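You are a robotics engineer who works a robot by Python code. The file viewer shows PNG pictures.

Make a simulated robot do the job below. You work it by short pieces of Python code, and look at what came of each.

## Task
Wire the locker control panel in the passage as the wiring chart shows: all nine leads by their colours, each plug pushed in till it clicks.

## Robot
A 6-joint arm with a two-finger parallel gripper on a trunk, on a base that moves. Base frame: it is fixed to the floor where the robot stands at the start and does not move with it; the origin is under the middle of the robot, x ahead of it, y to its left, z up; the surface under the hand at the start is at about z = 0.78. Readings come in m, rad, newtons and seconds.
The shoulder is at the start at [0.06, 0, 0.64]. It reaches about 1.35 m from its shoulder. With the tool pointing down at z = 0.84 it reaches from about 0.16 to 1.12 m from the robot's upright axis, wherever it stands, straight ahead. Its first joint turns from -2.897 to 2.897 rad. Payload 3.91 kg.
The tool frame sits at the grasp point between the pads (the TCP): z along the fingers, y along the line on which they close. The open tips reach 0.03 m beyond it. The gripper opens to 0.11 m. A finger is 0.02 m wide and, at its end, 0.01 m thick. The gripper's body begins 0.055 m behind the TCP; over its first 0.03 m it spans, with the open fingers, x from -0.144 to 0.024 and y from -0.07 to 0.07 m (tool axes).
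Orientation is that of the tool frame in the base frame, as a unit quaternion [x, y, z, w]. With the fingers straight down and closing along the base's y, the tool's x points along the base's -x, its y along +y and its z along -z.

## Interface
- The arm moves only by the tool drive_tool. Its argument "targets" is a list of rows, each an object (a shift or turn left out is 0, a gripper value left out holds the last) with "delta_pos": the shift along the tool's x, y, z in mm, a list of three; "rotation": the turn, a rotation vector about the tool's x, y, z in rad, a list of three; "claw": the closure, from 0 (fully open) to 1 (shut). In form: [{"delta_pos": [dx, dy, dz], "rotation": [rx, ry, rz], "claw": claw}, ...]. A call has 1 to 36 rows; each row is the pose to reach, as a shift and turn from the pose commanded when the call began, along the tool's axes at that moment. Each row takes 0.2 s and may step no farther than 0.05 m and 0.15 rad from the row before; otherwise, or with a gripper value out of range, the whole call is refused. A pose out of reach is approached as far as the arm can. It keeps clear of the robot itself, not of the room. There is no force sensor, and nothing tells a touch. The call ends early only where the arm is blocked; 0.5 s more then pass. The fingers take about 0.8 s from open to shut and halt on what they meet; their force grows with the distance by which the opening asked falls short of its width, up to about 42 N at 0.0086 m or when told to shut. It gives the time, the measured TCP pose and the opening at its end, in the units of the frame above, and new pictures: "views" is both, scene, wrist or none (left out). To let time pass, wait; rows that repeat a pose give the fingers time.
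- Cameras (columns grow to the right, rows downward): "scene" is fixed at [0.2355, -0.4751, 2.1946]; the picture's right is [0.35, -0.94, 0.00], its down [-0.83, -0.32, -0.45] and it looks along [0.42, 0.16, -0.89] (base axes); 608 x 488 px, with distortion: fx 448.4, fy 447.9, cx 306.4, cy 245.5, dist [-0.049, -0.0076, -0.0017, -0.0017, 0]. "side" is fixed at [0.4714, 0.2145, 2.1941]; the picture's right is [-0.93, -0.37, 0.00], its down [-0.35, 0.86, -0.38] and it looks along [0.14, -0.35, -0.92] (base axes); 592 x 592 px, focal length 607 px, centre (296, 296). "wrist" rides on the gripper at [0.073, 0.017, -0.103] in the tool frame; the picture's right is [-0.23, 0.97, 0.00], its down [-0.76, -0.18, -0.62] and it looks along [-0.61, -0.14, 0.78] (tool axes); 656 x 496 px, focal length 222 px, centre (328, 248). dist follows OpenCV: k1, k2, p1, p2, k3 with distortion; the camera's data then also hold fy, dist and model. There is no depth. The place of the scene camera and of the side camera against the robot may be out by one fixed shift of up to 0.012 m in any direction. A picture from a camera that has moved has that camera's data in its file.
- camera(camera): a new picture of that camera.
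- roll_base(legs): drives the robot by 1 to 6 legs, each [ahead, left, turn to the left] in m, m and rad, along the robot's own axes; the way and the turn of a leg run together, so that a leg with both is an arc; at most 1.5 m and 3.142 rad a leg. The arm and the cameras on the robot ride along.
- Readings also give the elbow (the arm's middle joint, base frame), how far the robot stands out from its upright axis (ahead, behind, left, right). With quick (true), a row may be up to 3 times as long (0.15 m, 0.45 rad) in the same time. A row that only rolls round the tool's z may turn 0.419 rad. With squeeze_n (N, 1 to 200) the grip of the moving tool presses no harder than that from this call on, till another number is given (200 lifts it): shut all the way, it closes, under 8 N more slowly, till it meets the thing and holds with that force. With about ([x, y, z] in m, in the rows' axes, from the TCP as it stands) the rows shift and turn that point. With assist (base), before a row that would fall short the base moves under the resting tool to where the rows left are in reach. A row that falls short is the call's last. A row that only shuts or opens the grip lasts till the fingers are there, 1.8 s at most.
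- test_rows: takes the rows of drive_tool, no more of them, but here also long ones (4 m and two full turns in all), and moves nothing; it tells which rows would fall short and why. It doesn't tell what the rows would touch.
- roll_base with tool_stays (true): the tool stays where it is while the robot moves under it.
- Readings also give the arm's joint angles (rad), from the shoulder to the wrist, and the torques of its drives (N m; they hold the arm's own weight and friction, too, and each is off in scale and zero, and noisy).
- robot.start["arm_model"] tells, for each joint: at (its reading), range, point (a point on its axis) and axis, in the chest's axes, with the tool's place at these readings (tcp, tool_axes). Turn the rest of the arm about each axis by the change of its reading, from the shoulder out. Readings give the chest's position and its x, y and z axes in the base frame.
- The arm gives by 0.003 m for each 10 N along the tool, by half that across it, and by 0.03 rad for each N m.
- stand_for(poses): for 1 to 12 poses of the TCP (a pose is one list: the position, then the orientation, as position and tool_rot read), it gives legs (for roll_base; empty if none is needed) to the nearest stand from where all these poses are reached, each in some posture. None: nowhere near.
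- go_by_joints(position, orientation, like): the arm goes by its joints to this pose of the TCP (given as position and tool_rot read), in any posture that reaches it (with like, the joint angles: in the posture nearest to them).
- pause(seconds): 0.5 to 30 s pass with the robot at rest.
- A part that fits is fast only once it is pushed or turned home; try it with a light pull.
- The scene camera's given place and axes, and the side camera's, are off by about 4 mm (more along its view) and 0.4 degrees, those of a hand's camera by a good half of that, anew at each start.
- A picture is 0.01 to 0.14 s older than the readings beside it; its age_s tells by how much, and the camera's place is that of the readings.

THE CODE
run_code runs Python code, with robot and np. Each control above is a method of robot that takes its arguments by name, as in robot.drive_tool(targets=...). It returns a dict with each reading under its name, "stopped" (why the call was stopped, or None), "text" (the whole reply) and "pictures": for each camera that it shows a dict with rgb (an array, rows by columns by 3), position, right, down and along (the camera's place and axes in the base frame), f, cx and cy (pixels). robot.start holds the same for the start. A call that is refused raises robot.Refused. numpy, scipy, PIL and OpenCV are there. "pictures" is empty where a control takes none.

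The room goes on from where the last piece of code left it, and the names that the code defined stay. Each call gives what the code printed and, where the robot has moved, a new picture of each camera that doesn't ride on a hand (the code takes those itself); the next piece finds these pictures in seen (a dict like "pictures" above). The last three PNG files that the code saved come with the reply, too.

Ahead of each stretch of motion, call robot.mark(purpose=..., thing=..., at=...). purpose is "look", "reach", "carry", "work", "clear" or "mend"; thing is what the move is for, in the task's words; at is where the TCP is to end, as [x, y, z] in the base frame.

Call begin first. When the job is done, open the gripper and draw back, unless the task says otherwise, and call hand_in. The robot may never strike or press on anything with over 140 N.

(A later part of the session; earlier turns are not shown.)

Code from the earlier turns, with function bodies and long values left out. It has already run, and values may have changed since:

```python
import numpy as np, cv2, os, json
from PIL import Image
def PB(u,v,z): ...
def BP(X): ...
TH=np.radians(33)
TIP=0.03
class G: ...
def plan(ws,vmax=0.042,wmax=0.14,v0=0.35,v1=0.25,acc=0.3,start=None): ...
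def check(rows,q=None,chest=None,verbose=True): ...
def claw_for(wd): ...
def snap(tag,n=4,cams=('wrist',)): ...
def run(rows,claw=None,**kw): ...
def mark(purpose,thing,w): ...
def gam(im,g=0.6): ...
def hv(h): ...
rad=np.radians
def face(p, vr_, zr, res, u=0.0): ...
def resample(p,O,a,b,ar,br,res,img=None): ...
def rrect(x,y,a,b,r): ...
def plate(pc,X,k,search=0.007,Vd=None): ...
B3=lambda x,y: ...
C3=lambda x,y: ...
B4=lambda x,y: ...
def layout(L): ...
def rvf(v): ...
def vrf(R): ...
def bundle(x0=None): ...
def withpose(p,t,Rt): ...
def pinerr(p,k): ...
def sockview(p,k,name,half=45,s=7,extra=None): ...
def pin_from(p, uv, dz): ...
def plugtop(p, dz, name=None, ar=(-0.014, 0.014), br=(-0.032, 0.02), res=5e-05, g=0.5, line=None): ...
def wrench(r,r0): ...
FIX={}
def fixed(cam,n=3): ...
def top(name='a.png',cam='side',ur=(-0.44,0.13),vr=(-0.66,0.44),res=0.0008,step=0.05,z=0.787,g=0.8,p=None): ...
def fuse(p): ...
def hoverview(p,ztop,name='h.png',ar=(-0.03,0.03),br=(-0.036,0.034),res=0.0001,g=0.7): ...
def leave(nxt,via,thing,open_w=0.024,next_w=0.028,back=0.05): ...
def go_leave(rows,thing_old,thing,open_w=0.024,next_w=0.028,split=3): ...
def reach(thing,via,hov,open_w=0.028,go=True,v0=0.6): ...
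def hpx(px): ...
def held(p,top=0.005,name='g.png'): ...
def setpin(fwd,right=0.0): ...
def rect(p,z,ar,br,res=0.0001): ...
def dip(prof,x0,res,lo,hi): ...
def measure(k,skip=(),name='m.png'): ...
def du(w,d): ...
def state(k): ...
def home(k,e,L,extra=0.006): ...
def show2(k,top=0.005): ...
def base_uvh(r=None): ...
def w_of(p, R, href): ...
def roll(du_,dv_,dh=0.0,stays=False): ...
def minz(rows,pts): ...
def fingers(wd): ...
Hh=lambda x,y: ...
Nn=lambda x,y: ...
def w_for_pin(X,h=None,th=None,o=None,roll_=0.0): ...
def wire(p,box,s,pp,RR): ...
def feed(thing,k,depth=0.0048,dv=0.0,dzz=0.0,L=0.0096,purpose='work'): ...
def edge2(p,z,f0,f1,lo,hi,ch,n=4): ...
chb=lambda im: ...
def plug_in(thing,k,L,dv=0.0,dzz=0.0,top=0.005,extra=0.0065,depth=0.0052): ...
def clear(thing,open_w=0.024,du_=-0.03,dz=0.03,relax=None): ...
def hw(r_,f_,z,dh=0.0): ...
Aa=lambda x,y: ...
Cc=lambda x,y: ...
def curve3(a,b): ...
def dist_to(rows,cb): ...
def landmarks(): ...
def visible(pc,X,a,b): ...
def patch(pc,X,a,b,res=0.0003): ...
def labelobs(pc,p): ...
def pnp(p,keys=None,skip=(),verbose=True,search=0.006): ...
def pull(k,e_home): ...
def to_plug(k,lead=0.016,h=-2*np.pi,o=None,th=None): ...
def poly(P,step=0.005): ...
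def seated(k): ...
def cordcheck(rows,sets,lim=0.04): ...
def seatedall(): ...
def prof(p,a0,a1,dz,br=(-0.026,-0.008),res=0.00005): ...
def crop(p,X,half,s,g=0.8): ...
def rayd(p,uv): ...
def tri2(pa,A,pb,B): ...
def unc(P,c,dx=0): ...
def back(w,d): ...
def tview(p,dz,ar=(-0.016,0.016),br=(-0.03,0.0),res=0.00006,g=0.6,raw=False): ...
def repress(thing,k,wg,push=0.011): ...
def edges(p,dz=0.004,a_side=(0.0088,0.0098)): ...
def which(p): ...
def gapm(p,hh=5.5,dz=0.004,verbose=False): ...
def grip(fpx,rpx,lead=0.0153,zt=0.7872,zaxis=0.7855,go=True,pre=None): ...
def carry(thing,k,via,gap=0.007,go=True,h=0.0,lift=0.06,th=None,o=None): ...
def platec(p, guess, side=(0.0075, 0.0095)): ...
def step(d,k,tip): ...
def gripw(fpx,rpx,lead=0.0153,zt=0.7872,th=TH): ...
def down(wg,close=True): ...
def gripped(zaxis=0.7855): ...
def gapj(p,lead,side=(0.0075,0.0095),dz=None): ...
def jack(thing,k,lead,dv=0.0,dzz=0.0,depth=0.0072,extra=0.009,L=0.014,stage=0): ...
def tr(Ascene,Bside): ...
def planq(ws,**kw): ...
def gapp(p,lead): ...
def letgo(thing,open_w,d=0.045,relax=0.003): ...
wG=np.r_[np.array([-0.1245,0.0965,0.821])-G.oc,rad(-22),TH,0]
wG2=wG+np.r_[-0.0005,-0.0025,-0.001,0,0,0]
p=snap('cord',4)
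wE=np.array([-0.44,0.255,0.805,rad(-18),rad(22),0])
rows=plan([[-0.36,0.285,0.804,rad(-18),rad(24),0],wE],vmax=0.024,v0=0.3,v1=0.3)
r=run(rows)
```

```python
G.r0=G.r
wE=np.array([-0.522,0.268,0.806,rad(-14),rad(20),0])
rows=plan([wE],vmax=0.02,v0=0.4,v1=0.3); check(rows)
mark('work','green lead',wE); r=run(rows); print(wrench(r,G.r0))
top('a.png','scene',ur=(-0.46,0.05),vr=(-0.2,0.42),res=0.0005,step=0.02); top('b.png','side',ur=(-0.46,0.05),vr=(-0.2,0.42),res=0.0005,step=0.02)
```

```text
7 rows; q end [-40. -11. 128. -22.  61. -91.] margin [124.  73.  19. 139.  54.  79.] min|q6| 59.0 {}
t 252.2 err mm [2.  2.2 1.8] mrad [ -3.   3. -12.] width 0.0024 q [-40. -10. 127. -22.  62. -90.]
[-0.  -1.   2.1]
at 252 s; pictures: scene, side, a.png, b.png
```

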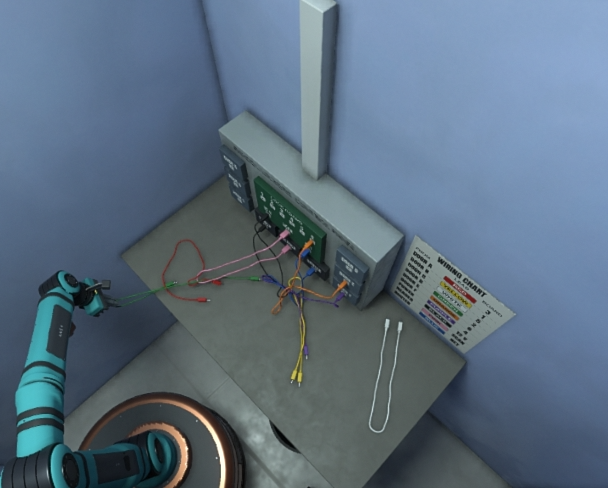

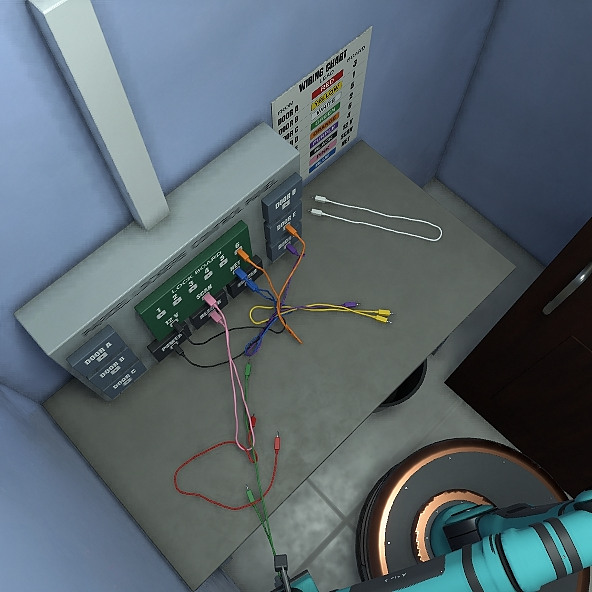

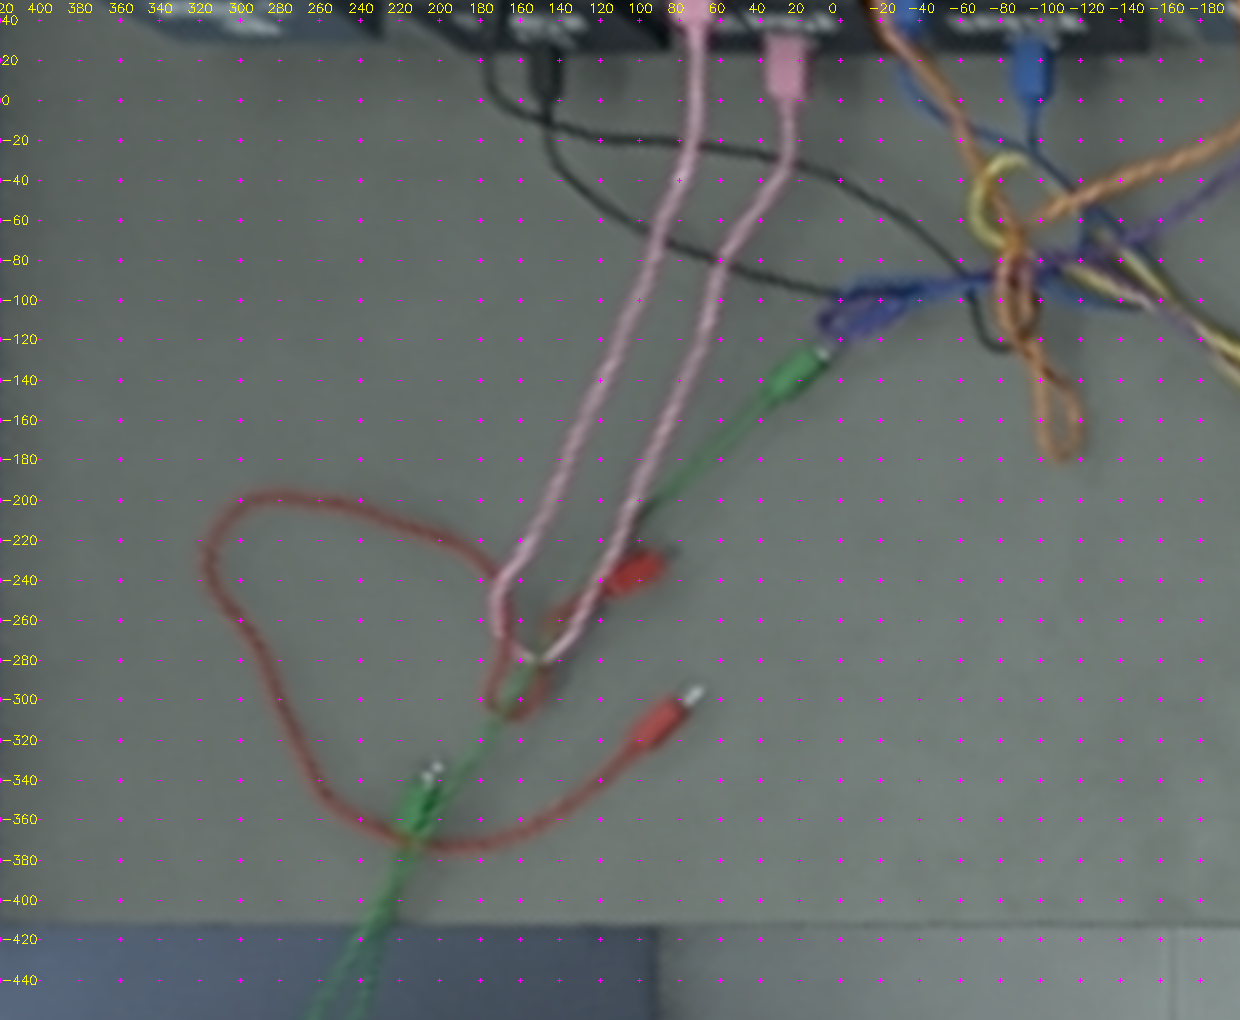

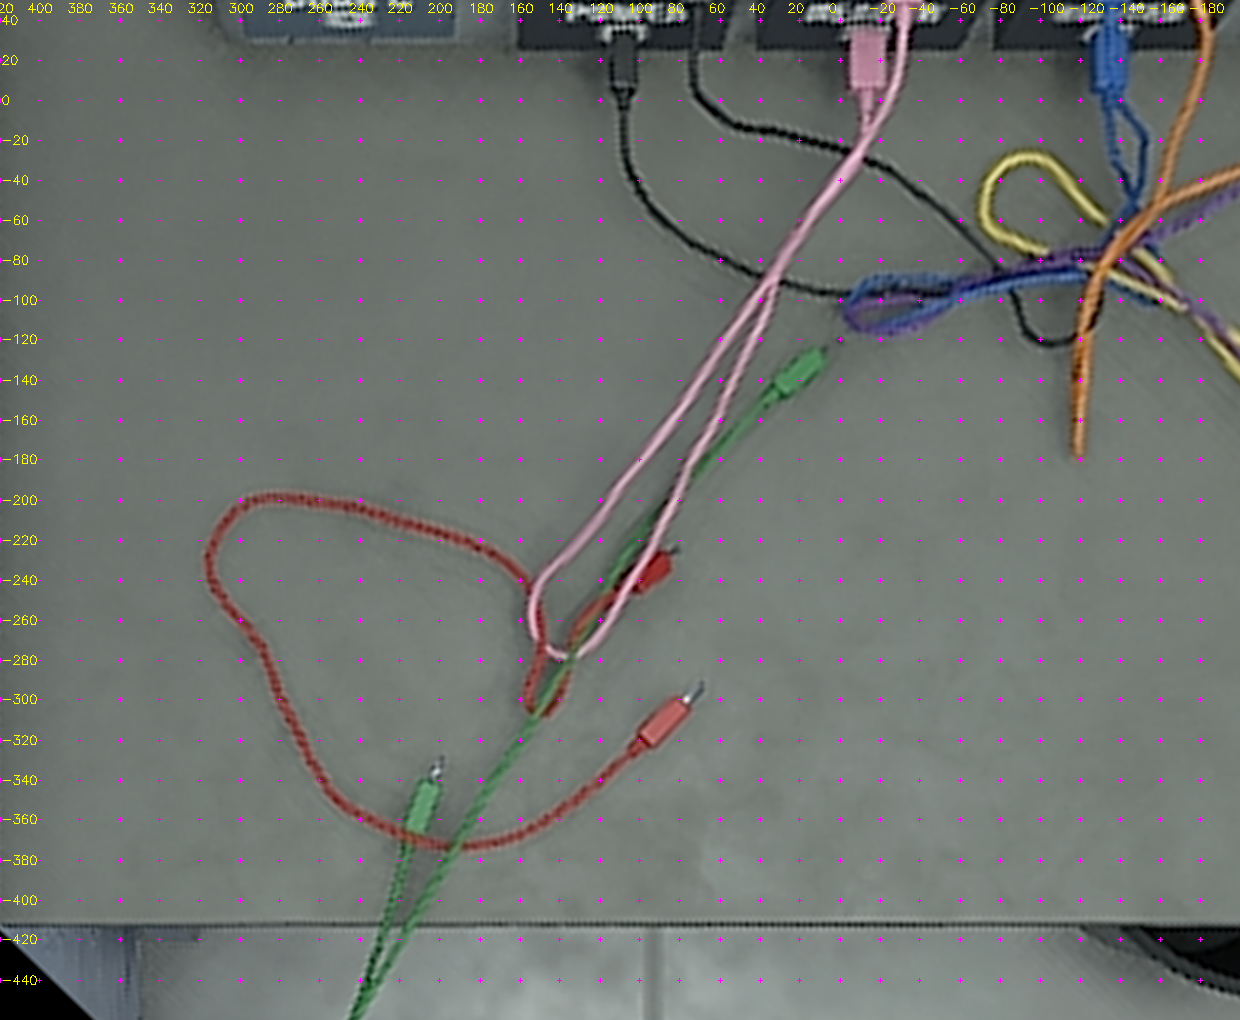

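```python
wE=np.array([-0.395,0.285,0.795,rad(-18),rad(22),0])
rows=plan([[-0.45,0.285,0.806,rad(-16),rad(21),0],wE],vmax=0.028,v0=0.4,v1=0.4); check(rows)
mark('carry','green lead',wE); r=run(rows)
r=letgo('green lead',0.026,d=0.055,relax=0.0)
top('a.png','scene',ur=(-0.46,0.05),vr=(-0.2,0.42),res=0.0005,step=0.02); top('b.png','side',ur=(-0.46,0.05),vr=(-0.2,0.42),res=0.0005,step=0.02)
```

```text
7 rows; q end [-29.  -2. 121. -25.  57. -95.] margin [125.  74.  20. 139.  54.  77.] min|q6| 57.0 {}
t 254.1 err mm [ 4.   3.4 -0.2] mrad [-4.  6. -5.] width 0.0024 q [-29.  -2. 120. -25.  58. -95.]
t 255.8 err mm [0.1 5.8 0.7] mrad [-1.  2. -9.] width 0.0254 q [-32.  -4. 117. -24.  63. -95.]
at 256 s; pictures: scene, side, a.png, b.png
```

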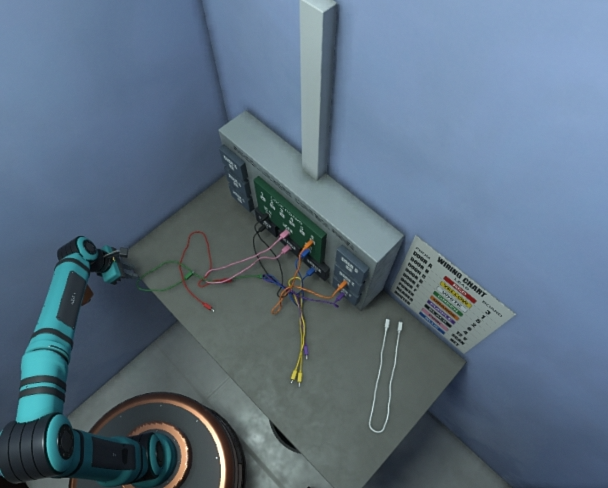

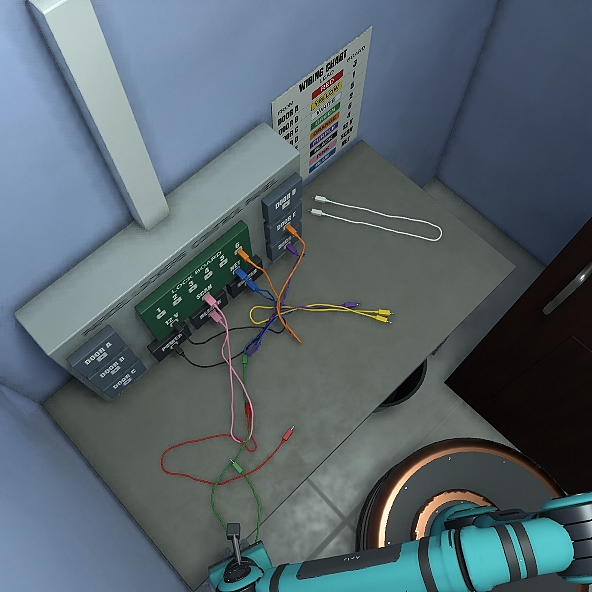

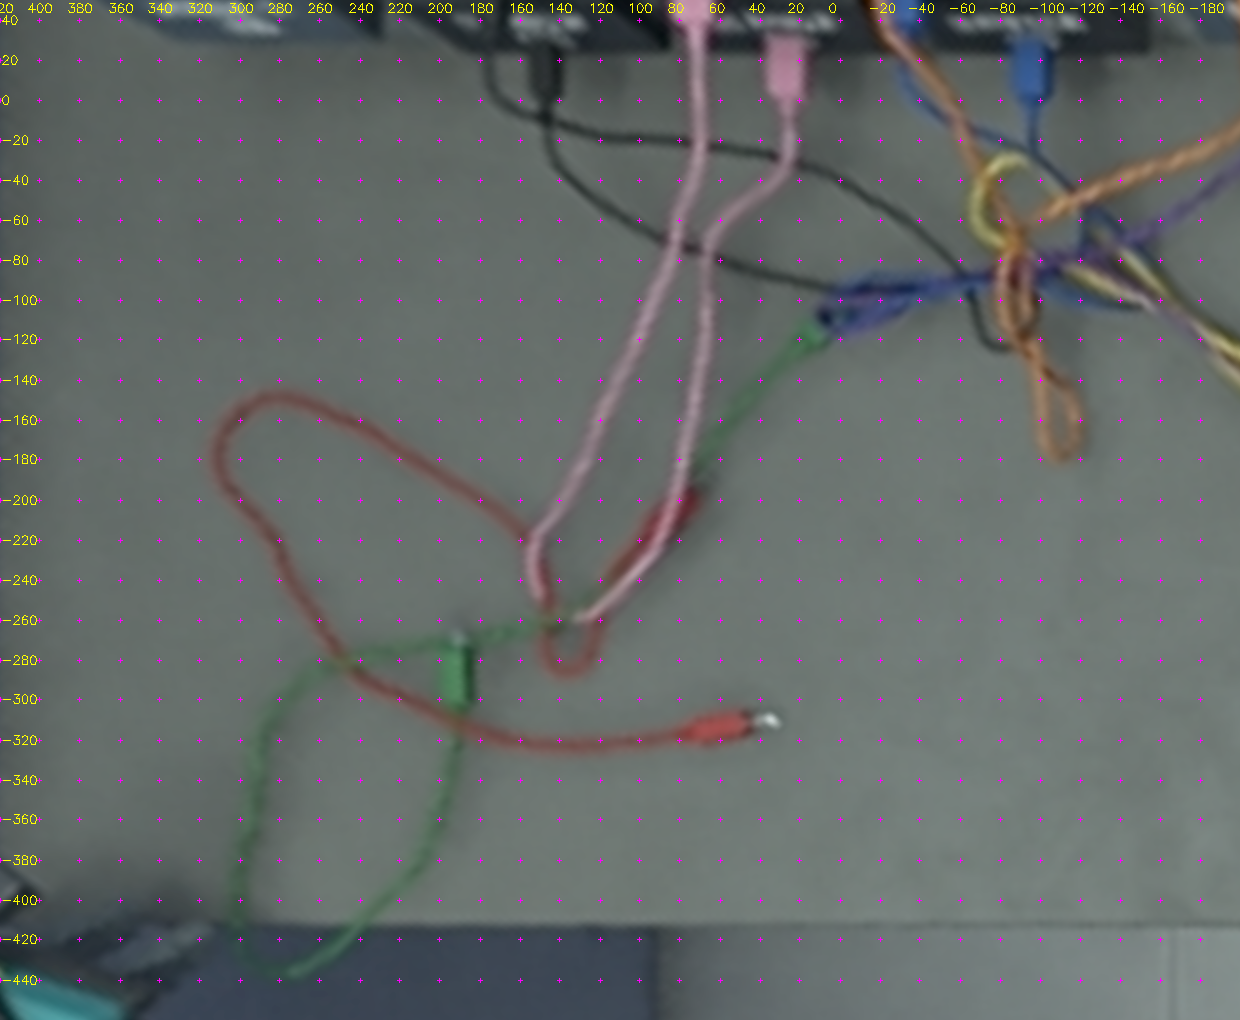

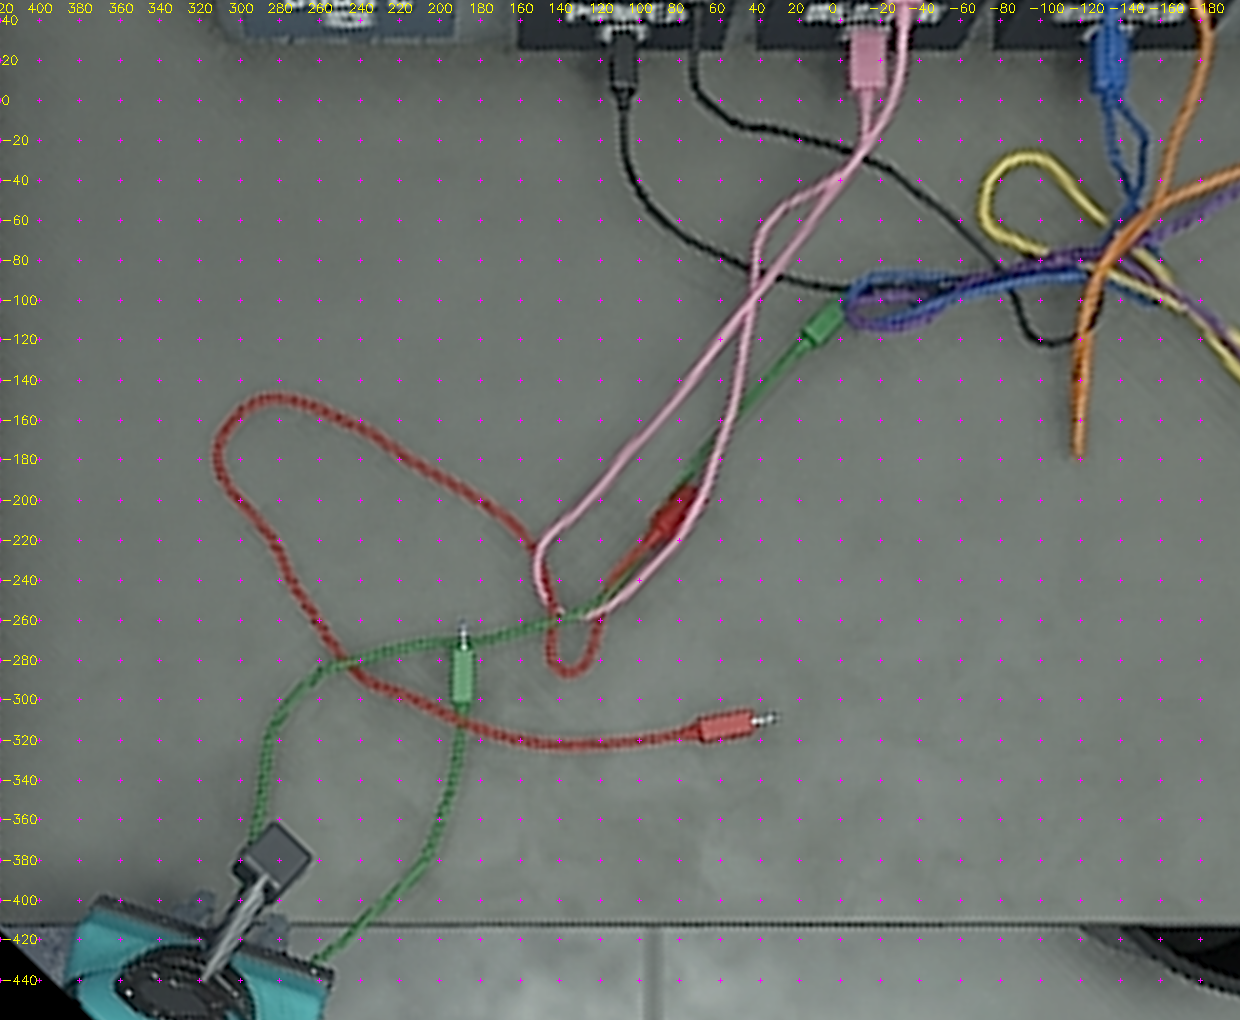

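```python
hg=rad(-42); g2=np.array([-0.113,0.009,0])
def fl(f,l,z,th=TH,dh=0.0): X=g2+f*hv(hg)+l*hv(hg+np.pi/2); X[2]=z; return np.r_[X-G.oc,hg+dh,th,0]
G.oc=np.array([0.0015,0.003,0.0])
hov=fl(-0.098,0.018,0.85,rad(25))
rows=plan([[-0.33,0.225,0.885,rad(-28),rad(23),0],fl(-0.125,0.018,0.885,rad(25)),hov],v0=0.6,v1=0.3); check(rows)
mark('reach','green plug',fl(0,0,0.787)); r=run(rows,claw=claw_for(0.004))
vh=G.vh=snap('hover',6); t,Rt=fuse(vh); pw=withpose(vh,t,Rt)
Image.fromarray(cv2.resize(gam(vh['rgb'],0.7)[40:300,160:500],None,fx=4,fy=4,interpolation=cv2.INTER_CUBIC)).save('b.png')
pc=fixed('scene',6); b,cb=crop(pc,PB(-0.15,0.06,0.82),(40,40),10); Image.fromarray(b).save('a.png'); print(cb)
```

```text
10 rows; q end [  -1.    3.  109.  -27.   60. -100.] margin [135.  79.  30. 137.  50.  72.] min|q6| 60.0 {}
t 258.8 err mm [ 3.   4.3 -0.5] mrad [ 2.  2. -5.] width 0.003 q [ -2.   3. 109. -27.  61. -99.]
(203, 230, 10)
at 259 s; pictures: scene, side, b.png, a.png
```

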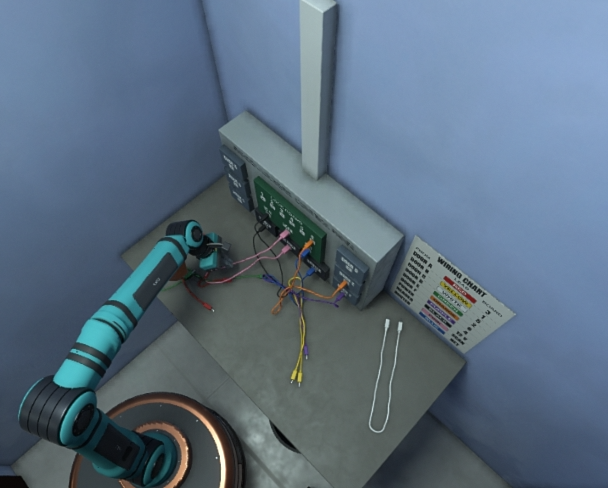

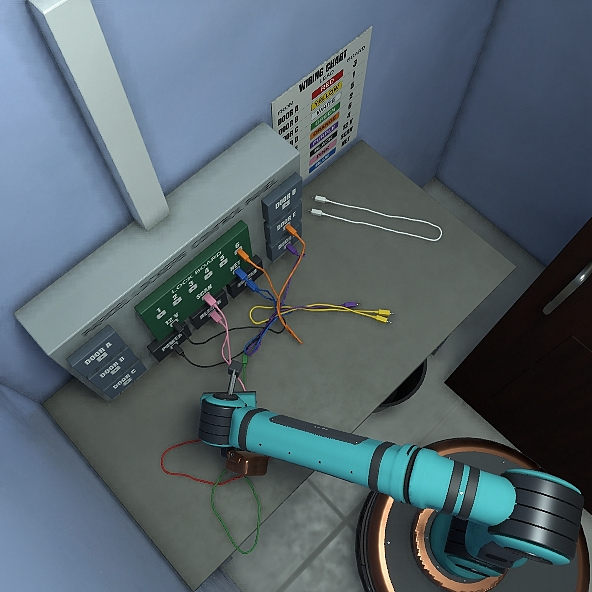

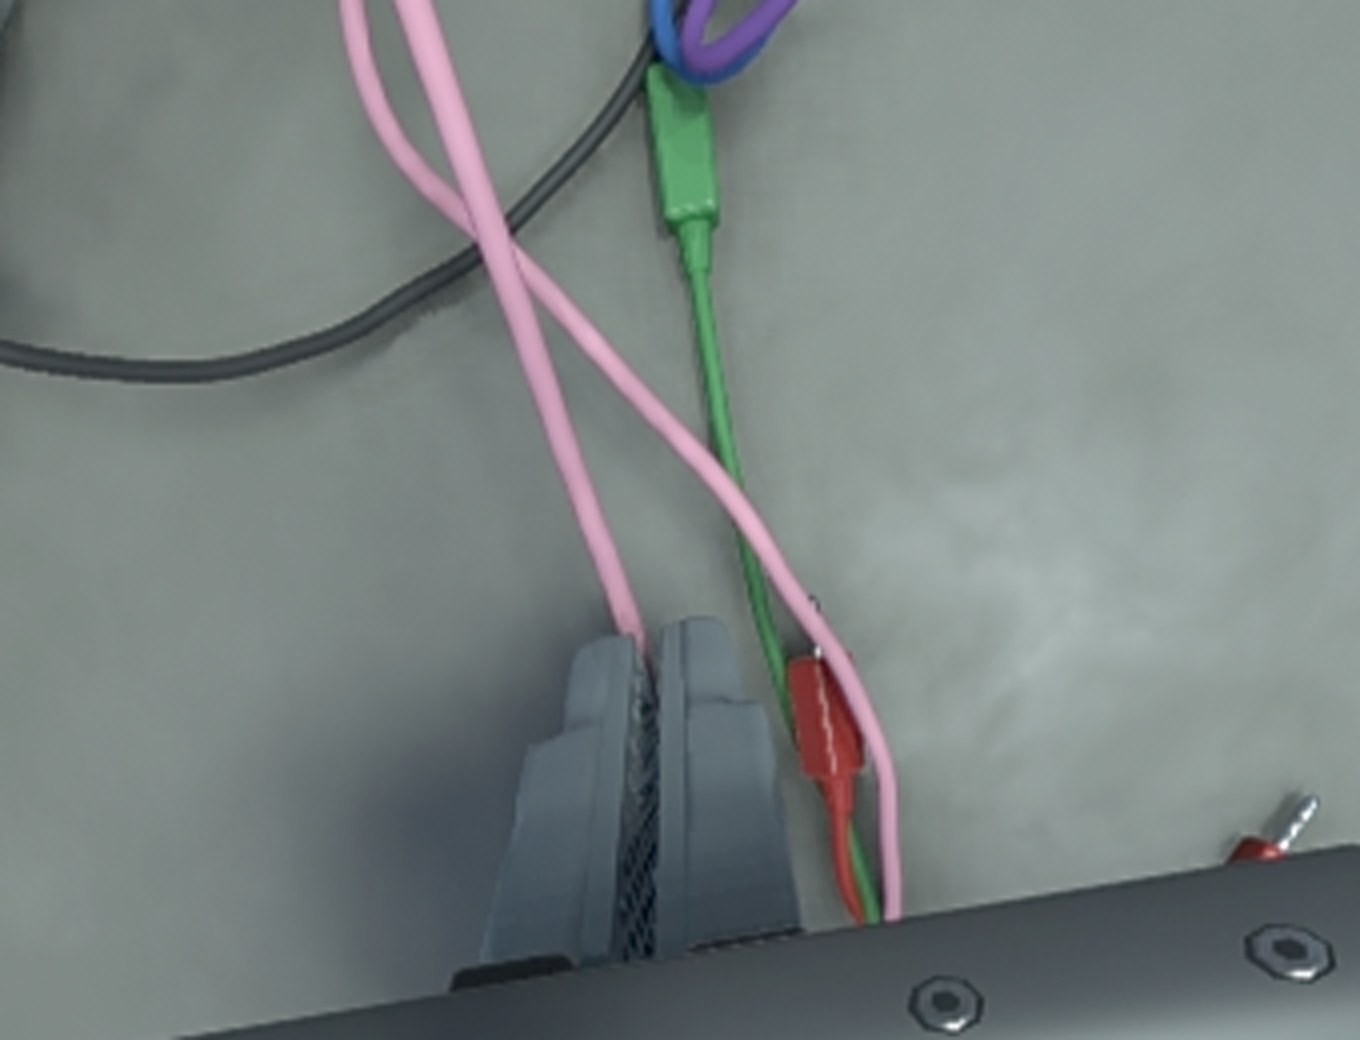

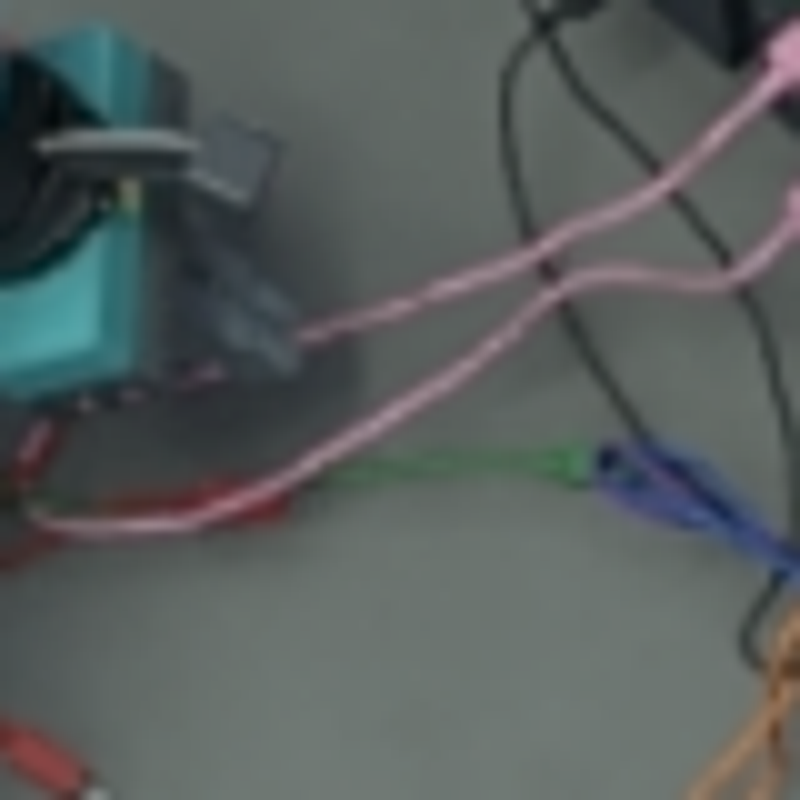

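```python
cw=(160,40,4)
def tofl(P): P=np.atleast_2d(P); d=P[:,:3]-g2; return (np.c_[d@hv(hg),d@hv(hg+np.pi/2),P[:,2:]]*1000).round()
S_=tri2(pc,unc([(660,190),(560,235),(480,272),(400,303),(320,330)],cb),pw,unc([(380,-60),(412,0),(470,170),(520,320),(580,490),(640,650),(680,760)],cw)); print('scan',tofl(S_))
R_=tri2(pc,unc([(600,273),(550,298),(480,355),(400,410),(320,460),(250,497),(190,520),(110,528)],cb),pw,unc([(345,-20),(355,50),(390,140),(450,200),(540,280),(630,380),(720,480),(770,560),(840,660),(880,760),(892,850),(892,920)],cw)); print('reader',tofl(R_))
def onz(p,uv,z): 
    d=rayd(p,[uv])[0]; o=np.array(p['position']); return BP(o+d*(z-o[2])/d[2])
for uv,z in (((678,66),0.791),((692,215),0.791),((815,660),0.795),((830,775),0.795),((812,598),0.788)): print(uv,tofl(onz(pw,unc([uv],cw)[0],z)))
B_=tri2(pc,unc([(597,455),(610,490)],cb),pw,unc([(660,0),(665,50),(705,78),(750,55),(790,0)],cw)); print('blue',tofl(B_))
K_=tri2(pc,unc([(520,220),(545,280),(590,360),(630,425)],cb),pw,unc([(0,355),(190,372),(350,330),(470,255),(560,175),(640,65),(680,0)],cw)); print('black',tofl(K_))
print(tofl(BP(t+TIP*Rt[:,2])))
```

```text
scan [[ 24.  53. 849.  36.]
 [ -4.  36. 879.  13.]
 [-27.  23. 894.   0.]
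 [-55.  23. 875.   0.]
 [-83.  21. 862.   0.]]
reader [[   8.   45.  844.    0.]
 [ -10.   41.  834.    0.]
 [ -34.   24.  830.    0.]
 [ -61.    7.  827.    0.]
 [ -89.   -6.  818.    0.]
 [-113.  -15.  811.    0.]
 [-135.  -19.  802.    0.]
 [-163.  -17.  795.    0.]]
(678, 66) [[ 17.  -3. 791.]]
(692, 215) [[-10.  -0. 791.]]
(815, 660) [[-104.   -9.  795.]]
(830, 775) [[-130.   -8.  795.]]
(812, 598) [[-90. -11. 788.]]
blue [[  3.  -7. 812.   0.]
 [  7. -22. 815.   0.]]
black [[-22.  80. 816.   0.]
 [-15.  63. 803.   0.]
 [ -1.  38. 790.   0.]
 [ 13.  12. 793.   0.]]
[[-98.  19. 850.]]
at 259 s; pictures: none, as the robot has not moved
```

```python
top('a.png','scene',ur=(-0.30,0.03),vr=(-0.05,0.25),res=0.0003,step=0.02); top('b.png','side',ur=(-0.30,0.03),vr=(-0.05,0.25),res=0.0003,step=0.02)
print(BP(np.array(FIX['scene']['position'])),BP(np.array(FIX['side']['position'])),tofl(BP(np.array(pw['position']))))
Image.fromarray(cv2.resize(gam(vh['rgb'],0.7)[170:290,270:390],None,fx=8,fy=8,interpolation=cv2.INTER_CUBIC)).save('c.png')
```

```text
[-0.4294 -0.5206  2.1962] [-0.5021  0.2052  2.1929] [[-90.   1. 999.]]
at 259 s; pictures: a.png, b.png, c.png
```

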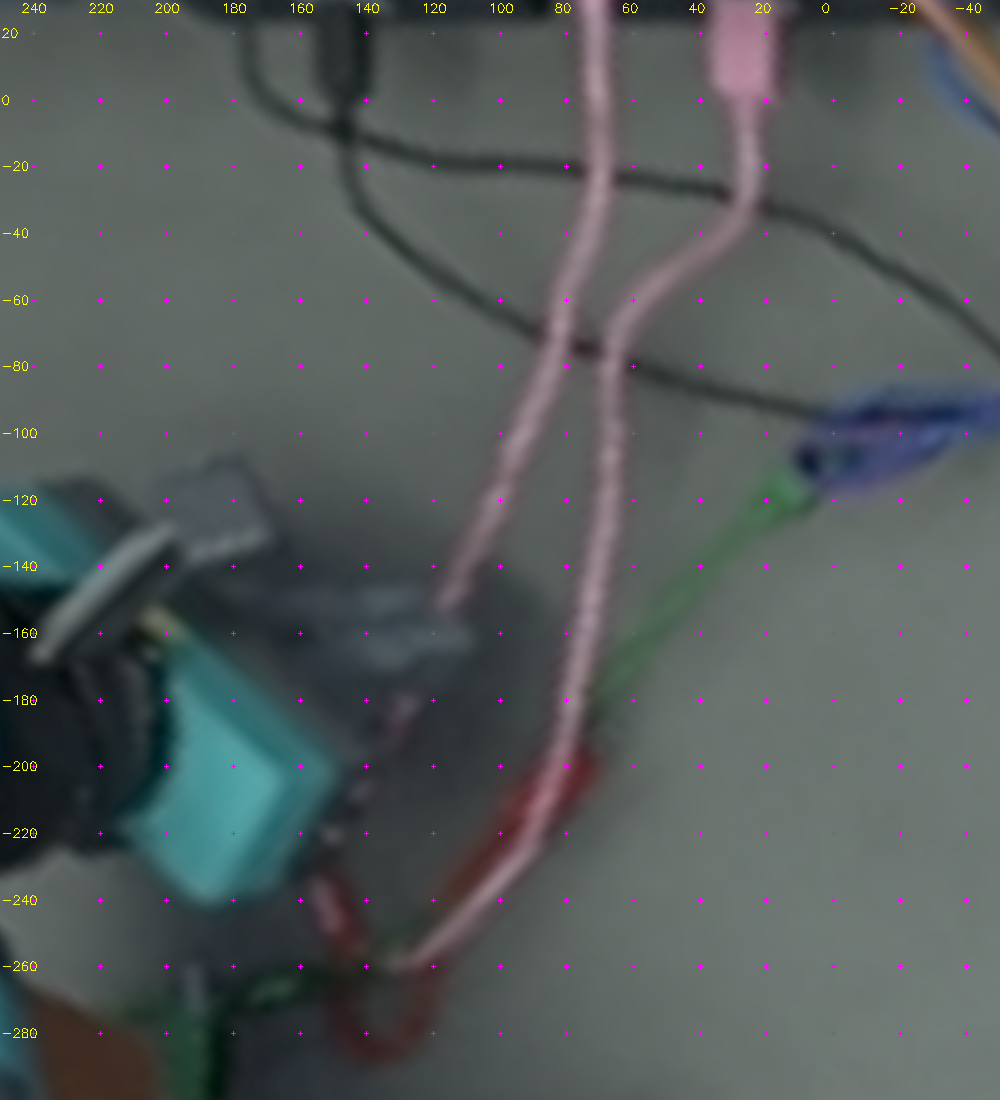

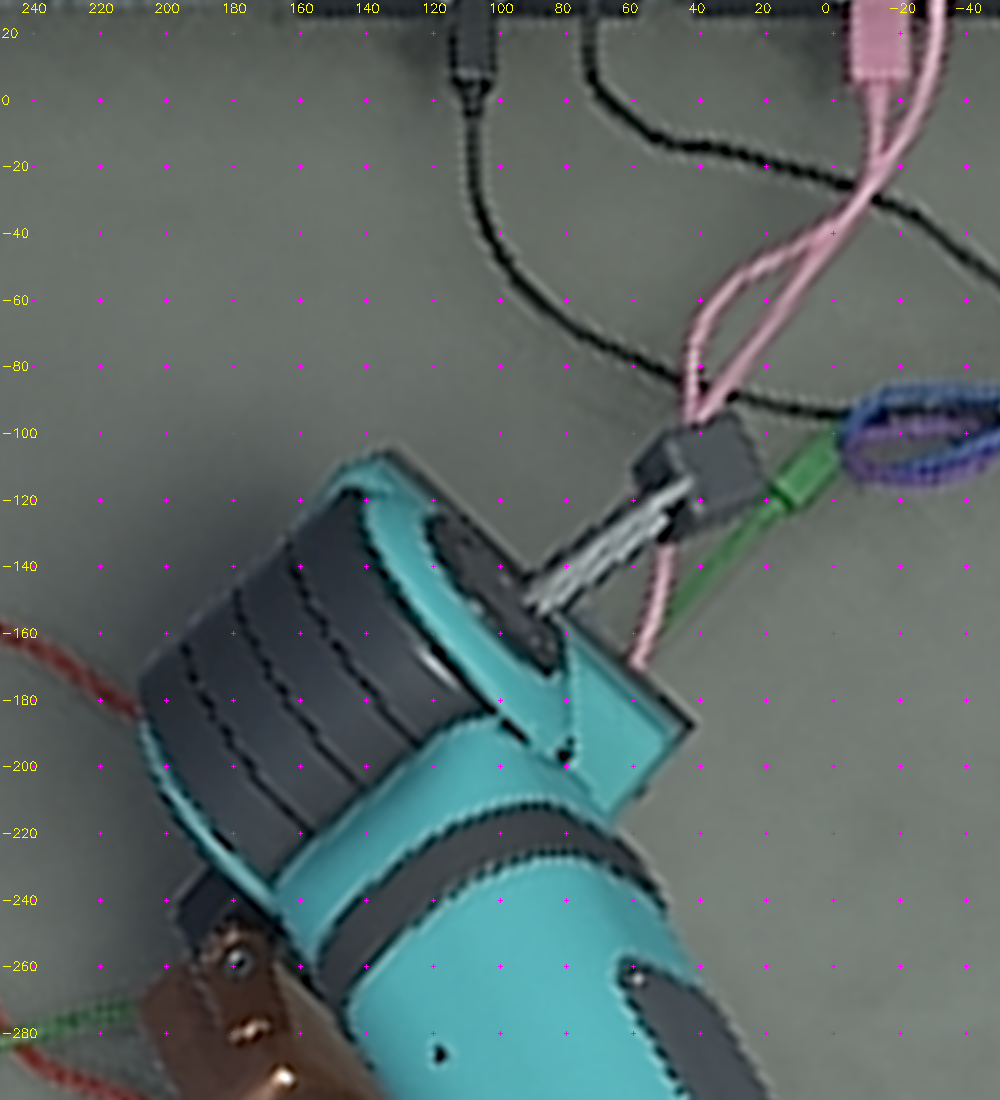

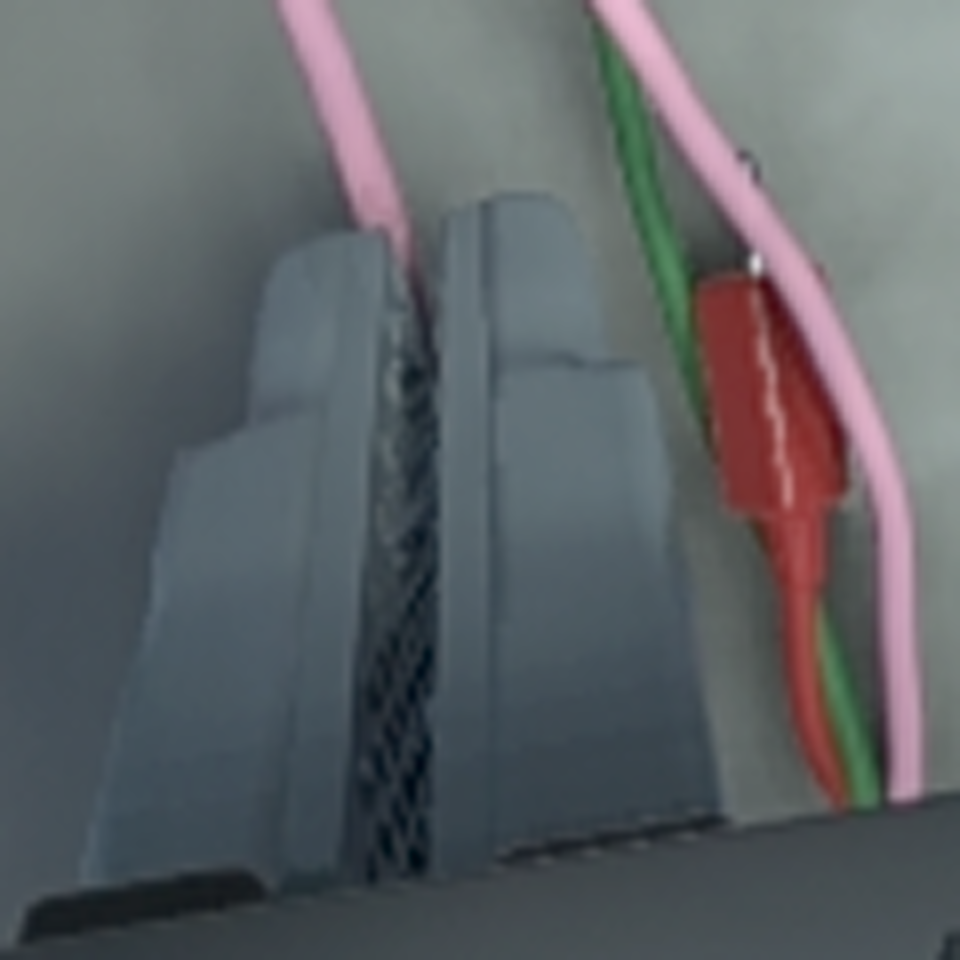

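```python
T=rad(25)
rows=np.array([fl(-0.103,0.010,0.860,T),fl(-0.108,0.002,0.857,T),fl(-0.107,0.002,0.835,T),fl(-0.101,0.007,0.816,T),fl(-0.088,0.009,0.807,T),fl(-0.068,0.008,0.804,T),fl(-0.046,0.004,0.803,T,rad(-1)),fl(-0.026,0.001,0.803,rad(27),rad(-3)),fl(-0.011,-0.001,0.803,rad(29),rad(-5)),fl(-0.004,-0.001,0.803,rad(31),rad(-6))])
check(rows); r=run(rows,claw=[G.claw]*8+[claw_for(0.023)]*2)
vh=G.vh=snap('hover',6); im=hoverview(vh,0.791,name='h.png')
Image.fromarray(gam(vh['rgb'][:330],0.7)).resize((1312,660),Image.LANCZOS).save('c.png'); top('a.png','scene',ur=(-0.36,0.03),vr=(-0.1,0.3),res=0.0004,step=0.02)
```

```text
10 rows; q end [  5.   7. 111. -36.  55. -93.] margin [159.  85.  34. 128.  53.  71.] min|q6| 55.0 {}
t 261.4 err mm [1.5 3.8 0.4] mrad [ 1.  3. -6.] width 0.0228 q [  5.   7. 111. -35.  55. -93.]
at 261 s; pictures: scene, side, h.png, c.png, a.png
```

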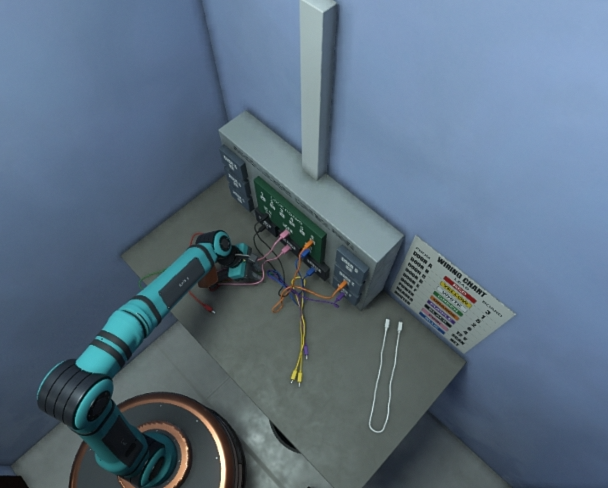

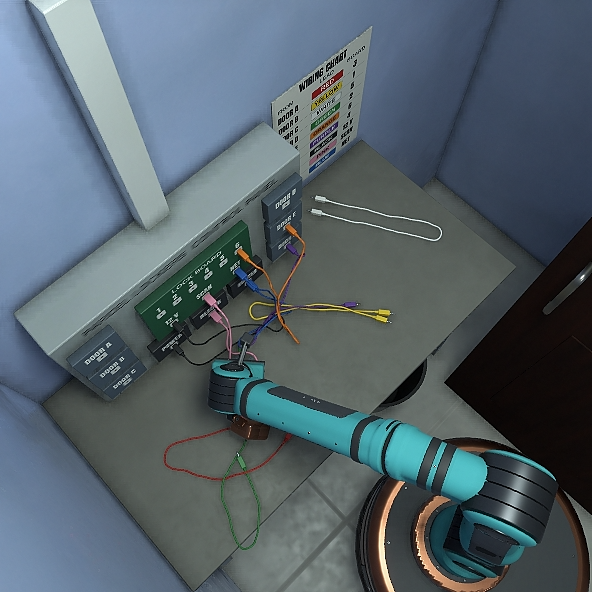

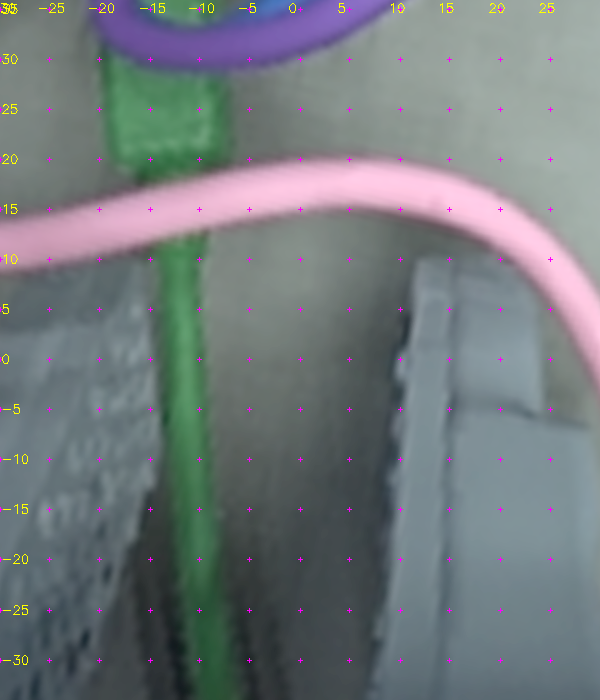

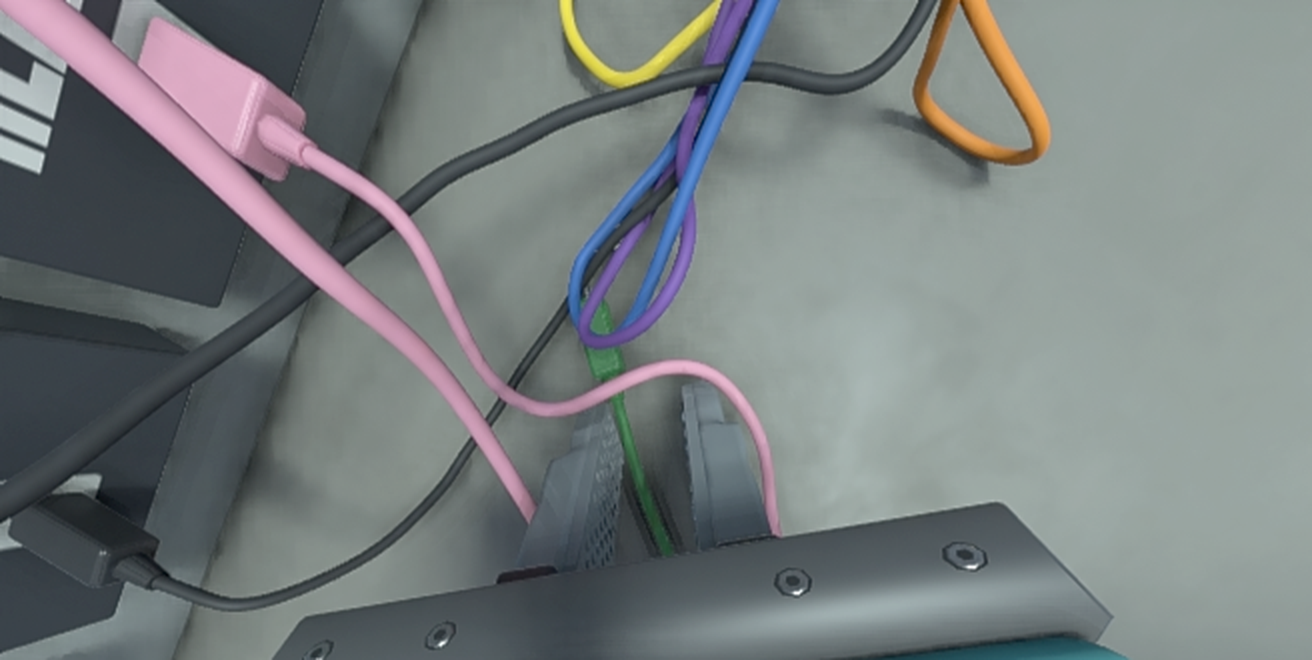

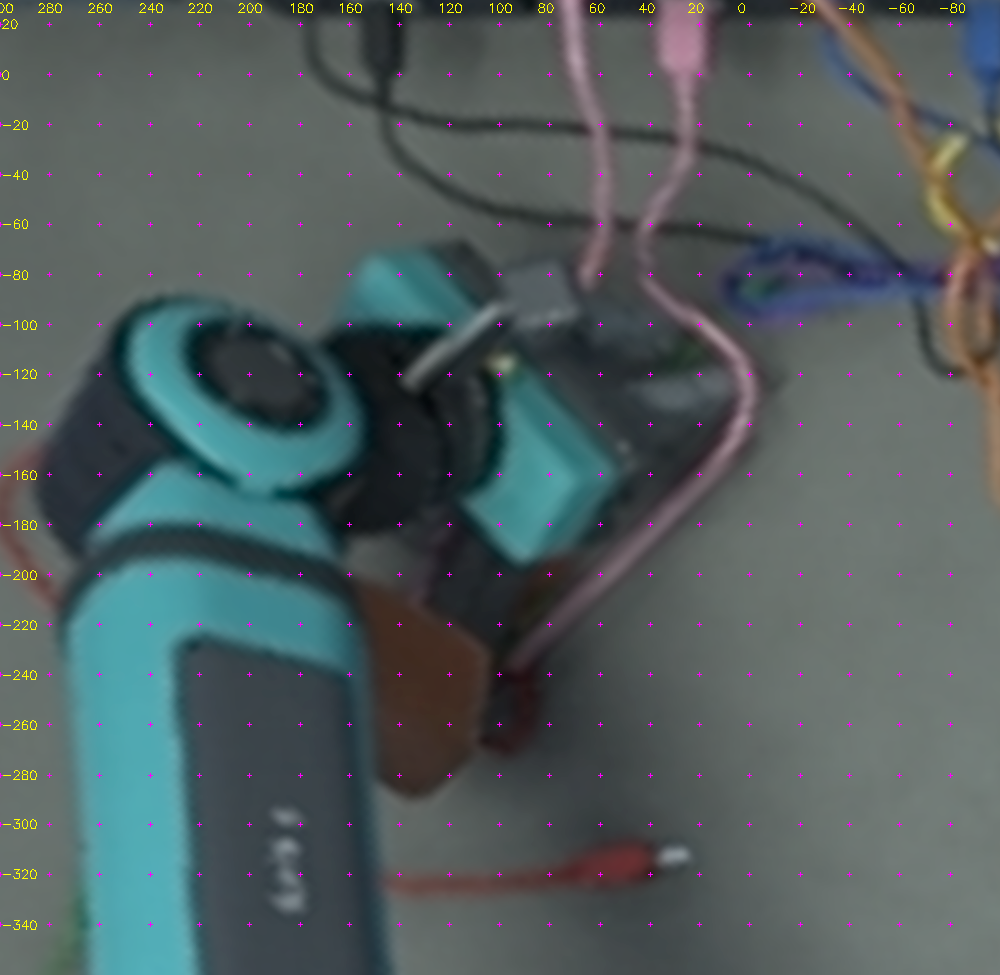

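```python
wg=hw(-11.3,4,0.7845,rad(3)); wg[4]=rad(20); wm=hw(-9.5,1,0.796,rad(2)); wm[4]=rad(26)
r=run([wm,0.35*wm+0.65*wg,wg,wg],claw=[G.claw]*3+[1.0])
if r['width']>0.0012:
    w1=wg+np.r_[-0.072*hv(wg[3])[:2]+0.004*hv(wg[3]+np.pi/2)[:2],0.016,0,rad(-8),0]
    rows=plan([w1],vmax=0.02,v0=0.4,v1=0.4); check(rows); mark('mend','green plug',w1); r=run(rows)
vh=snap('cord',6)
Image.fromarray(gam(vh['rgb'][:330],0.7)).resize((1312,660),Image.LANCZOS).save('c.png'); top('a.png','scene',ur=(-0.36,0.03),vr=(-0.1,0.3),res=0.0004,step=0.02)
```

```text
t 267.4 err mm [0.3 2.2 1. ] mrad [ 2.  4. -2.] width 0.0037 q [   8.    9.  108.  -21.   55. -107.]
6 rows; q end [   5.    7.  108.  -12.   60. -109.] margin [156.  91.  39. 143.  55.  63.] min|q6| 55.0 {}
t 269.1 err mm [ 1.2  4.1 -1.8] mrad [ 3.  1. -4.] width 0.0037 q [   5.    7.  108.  -12.   60. -109.]
at 269 s; pictures: scene, side, c.png, a.png
```

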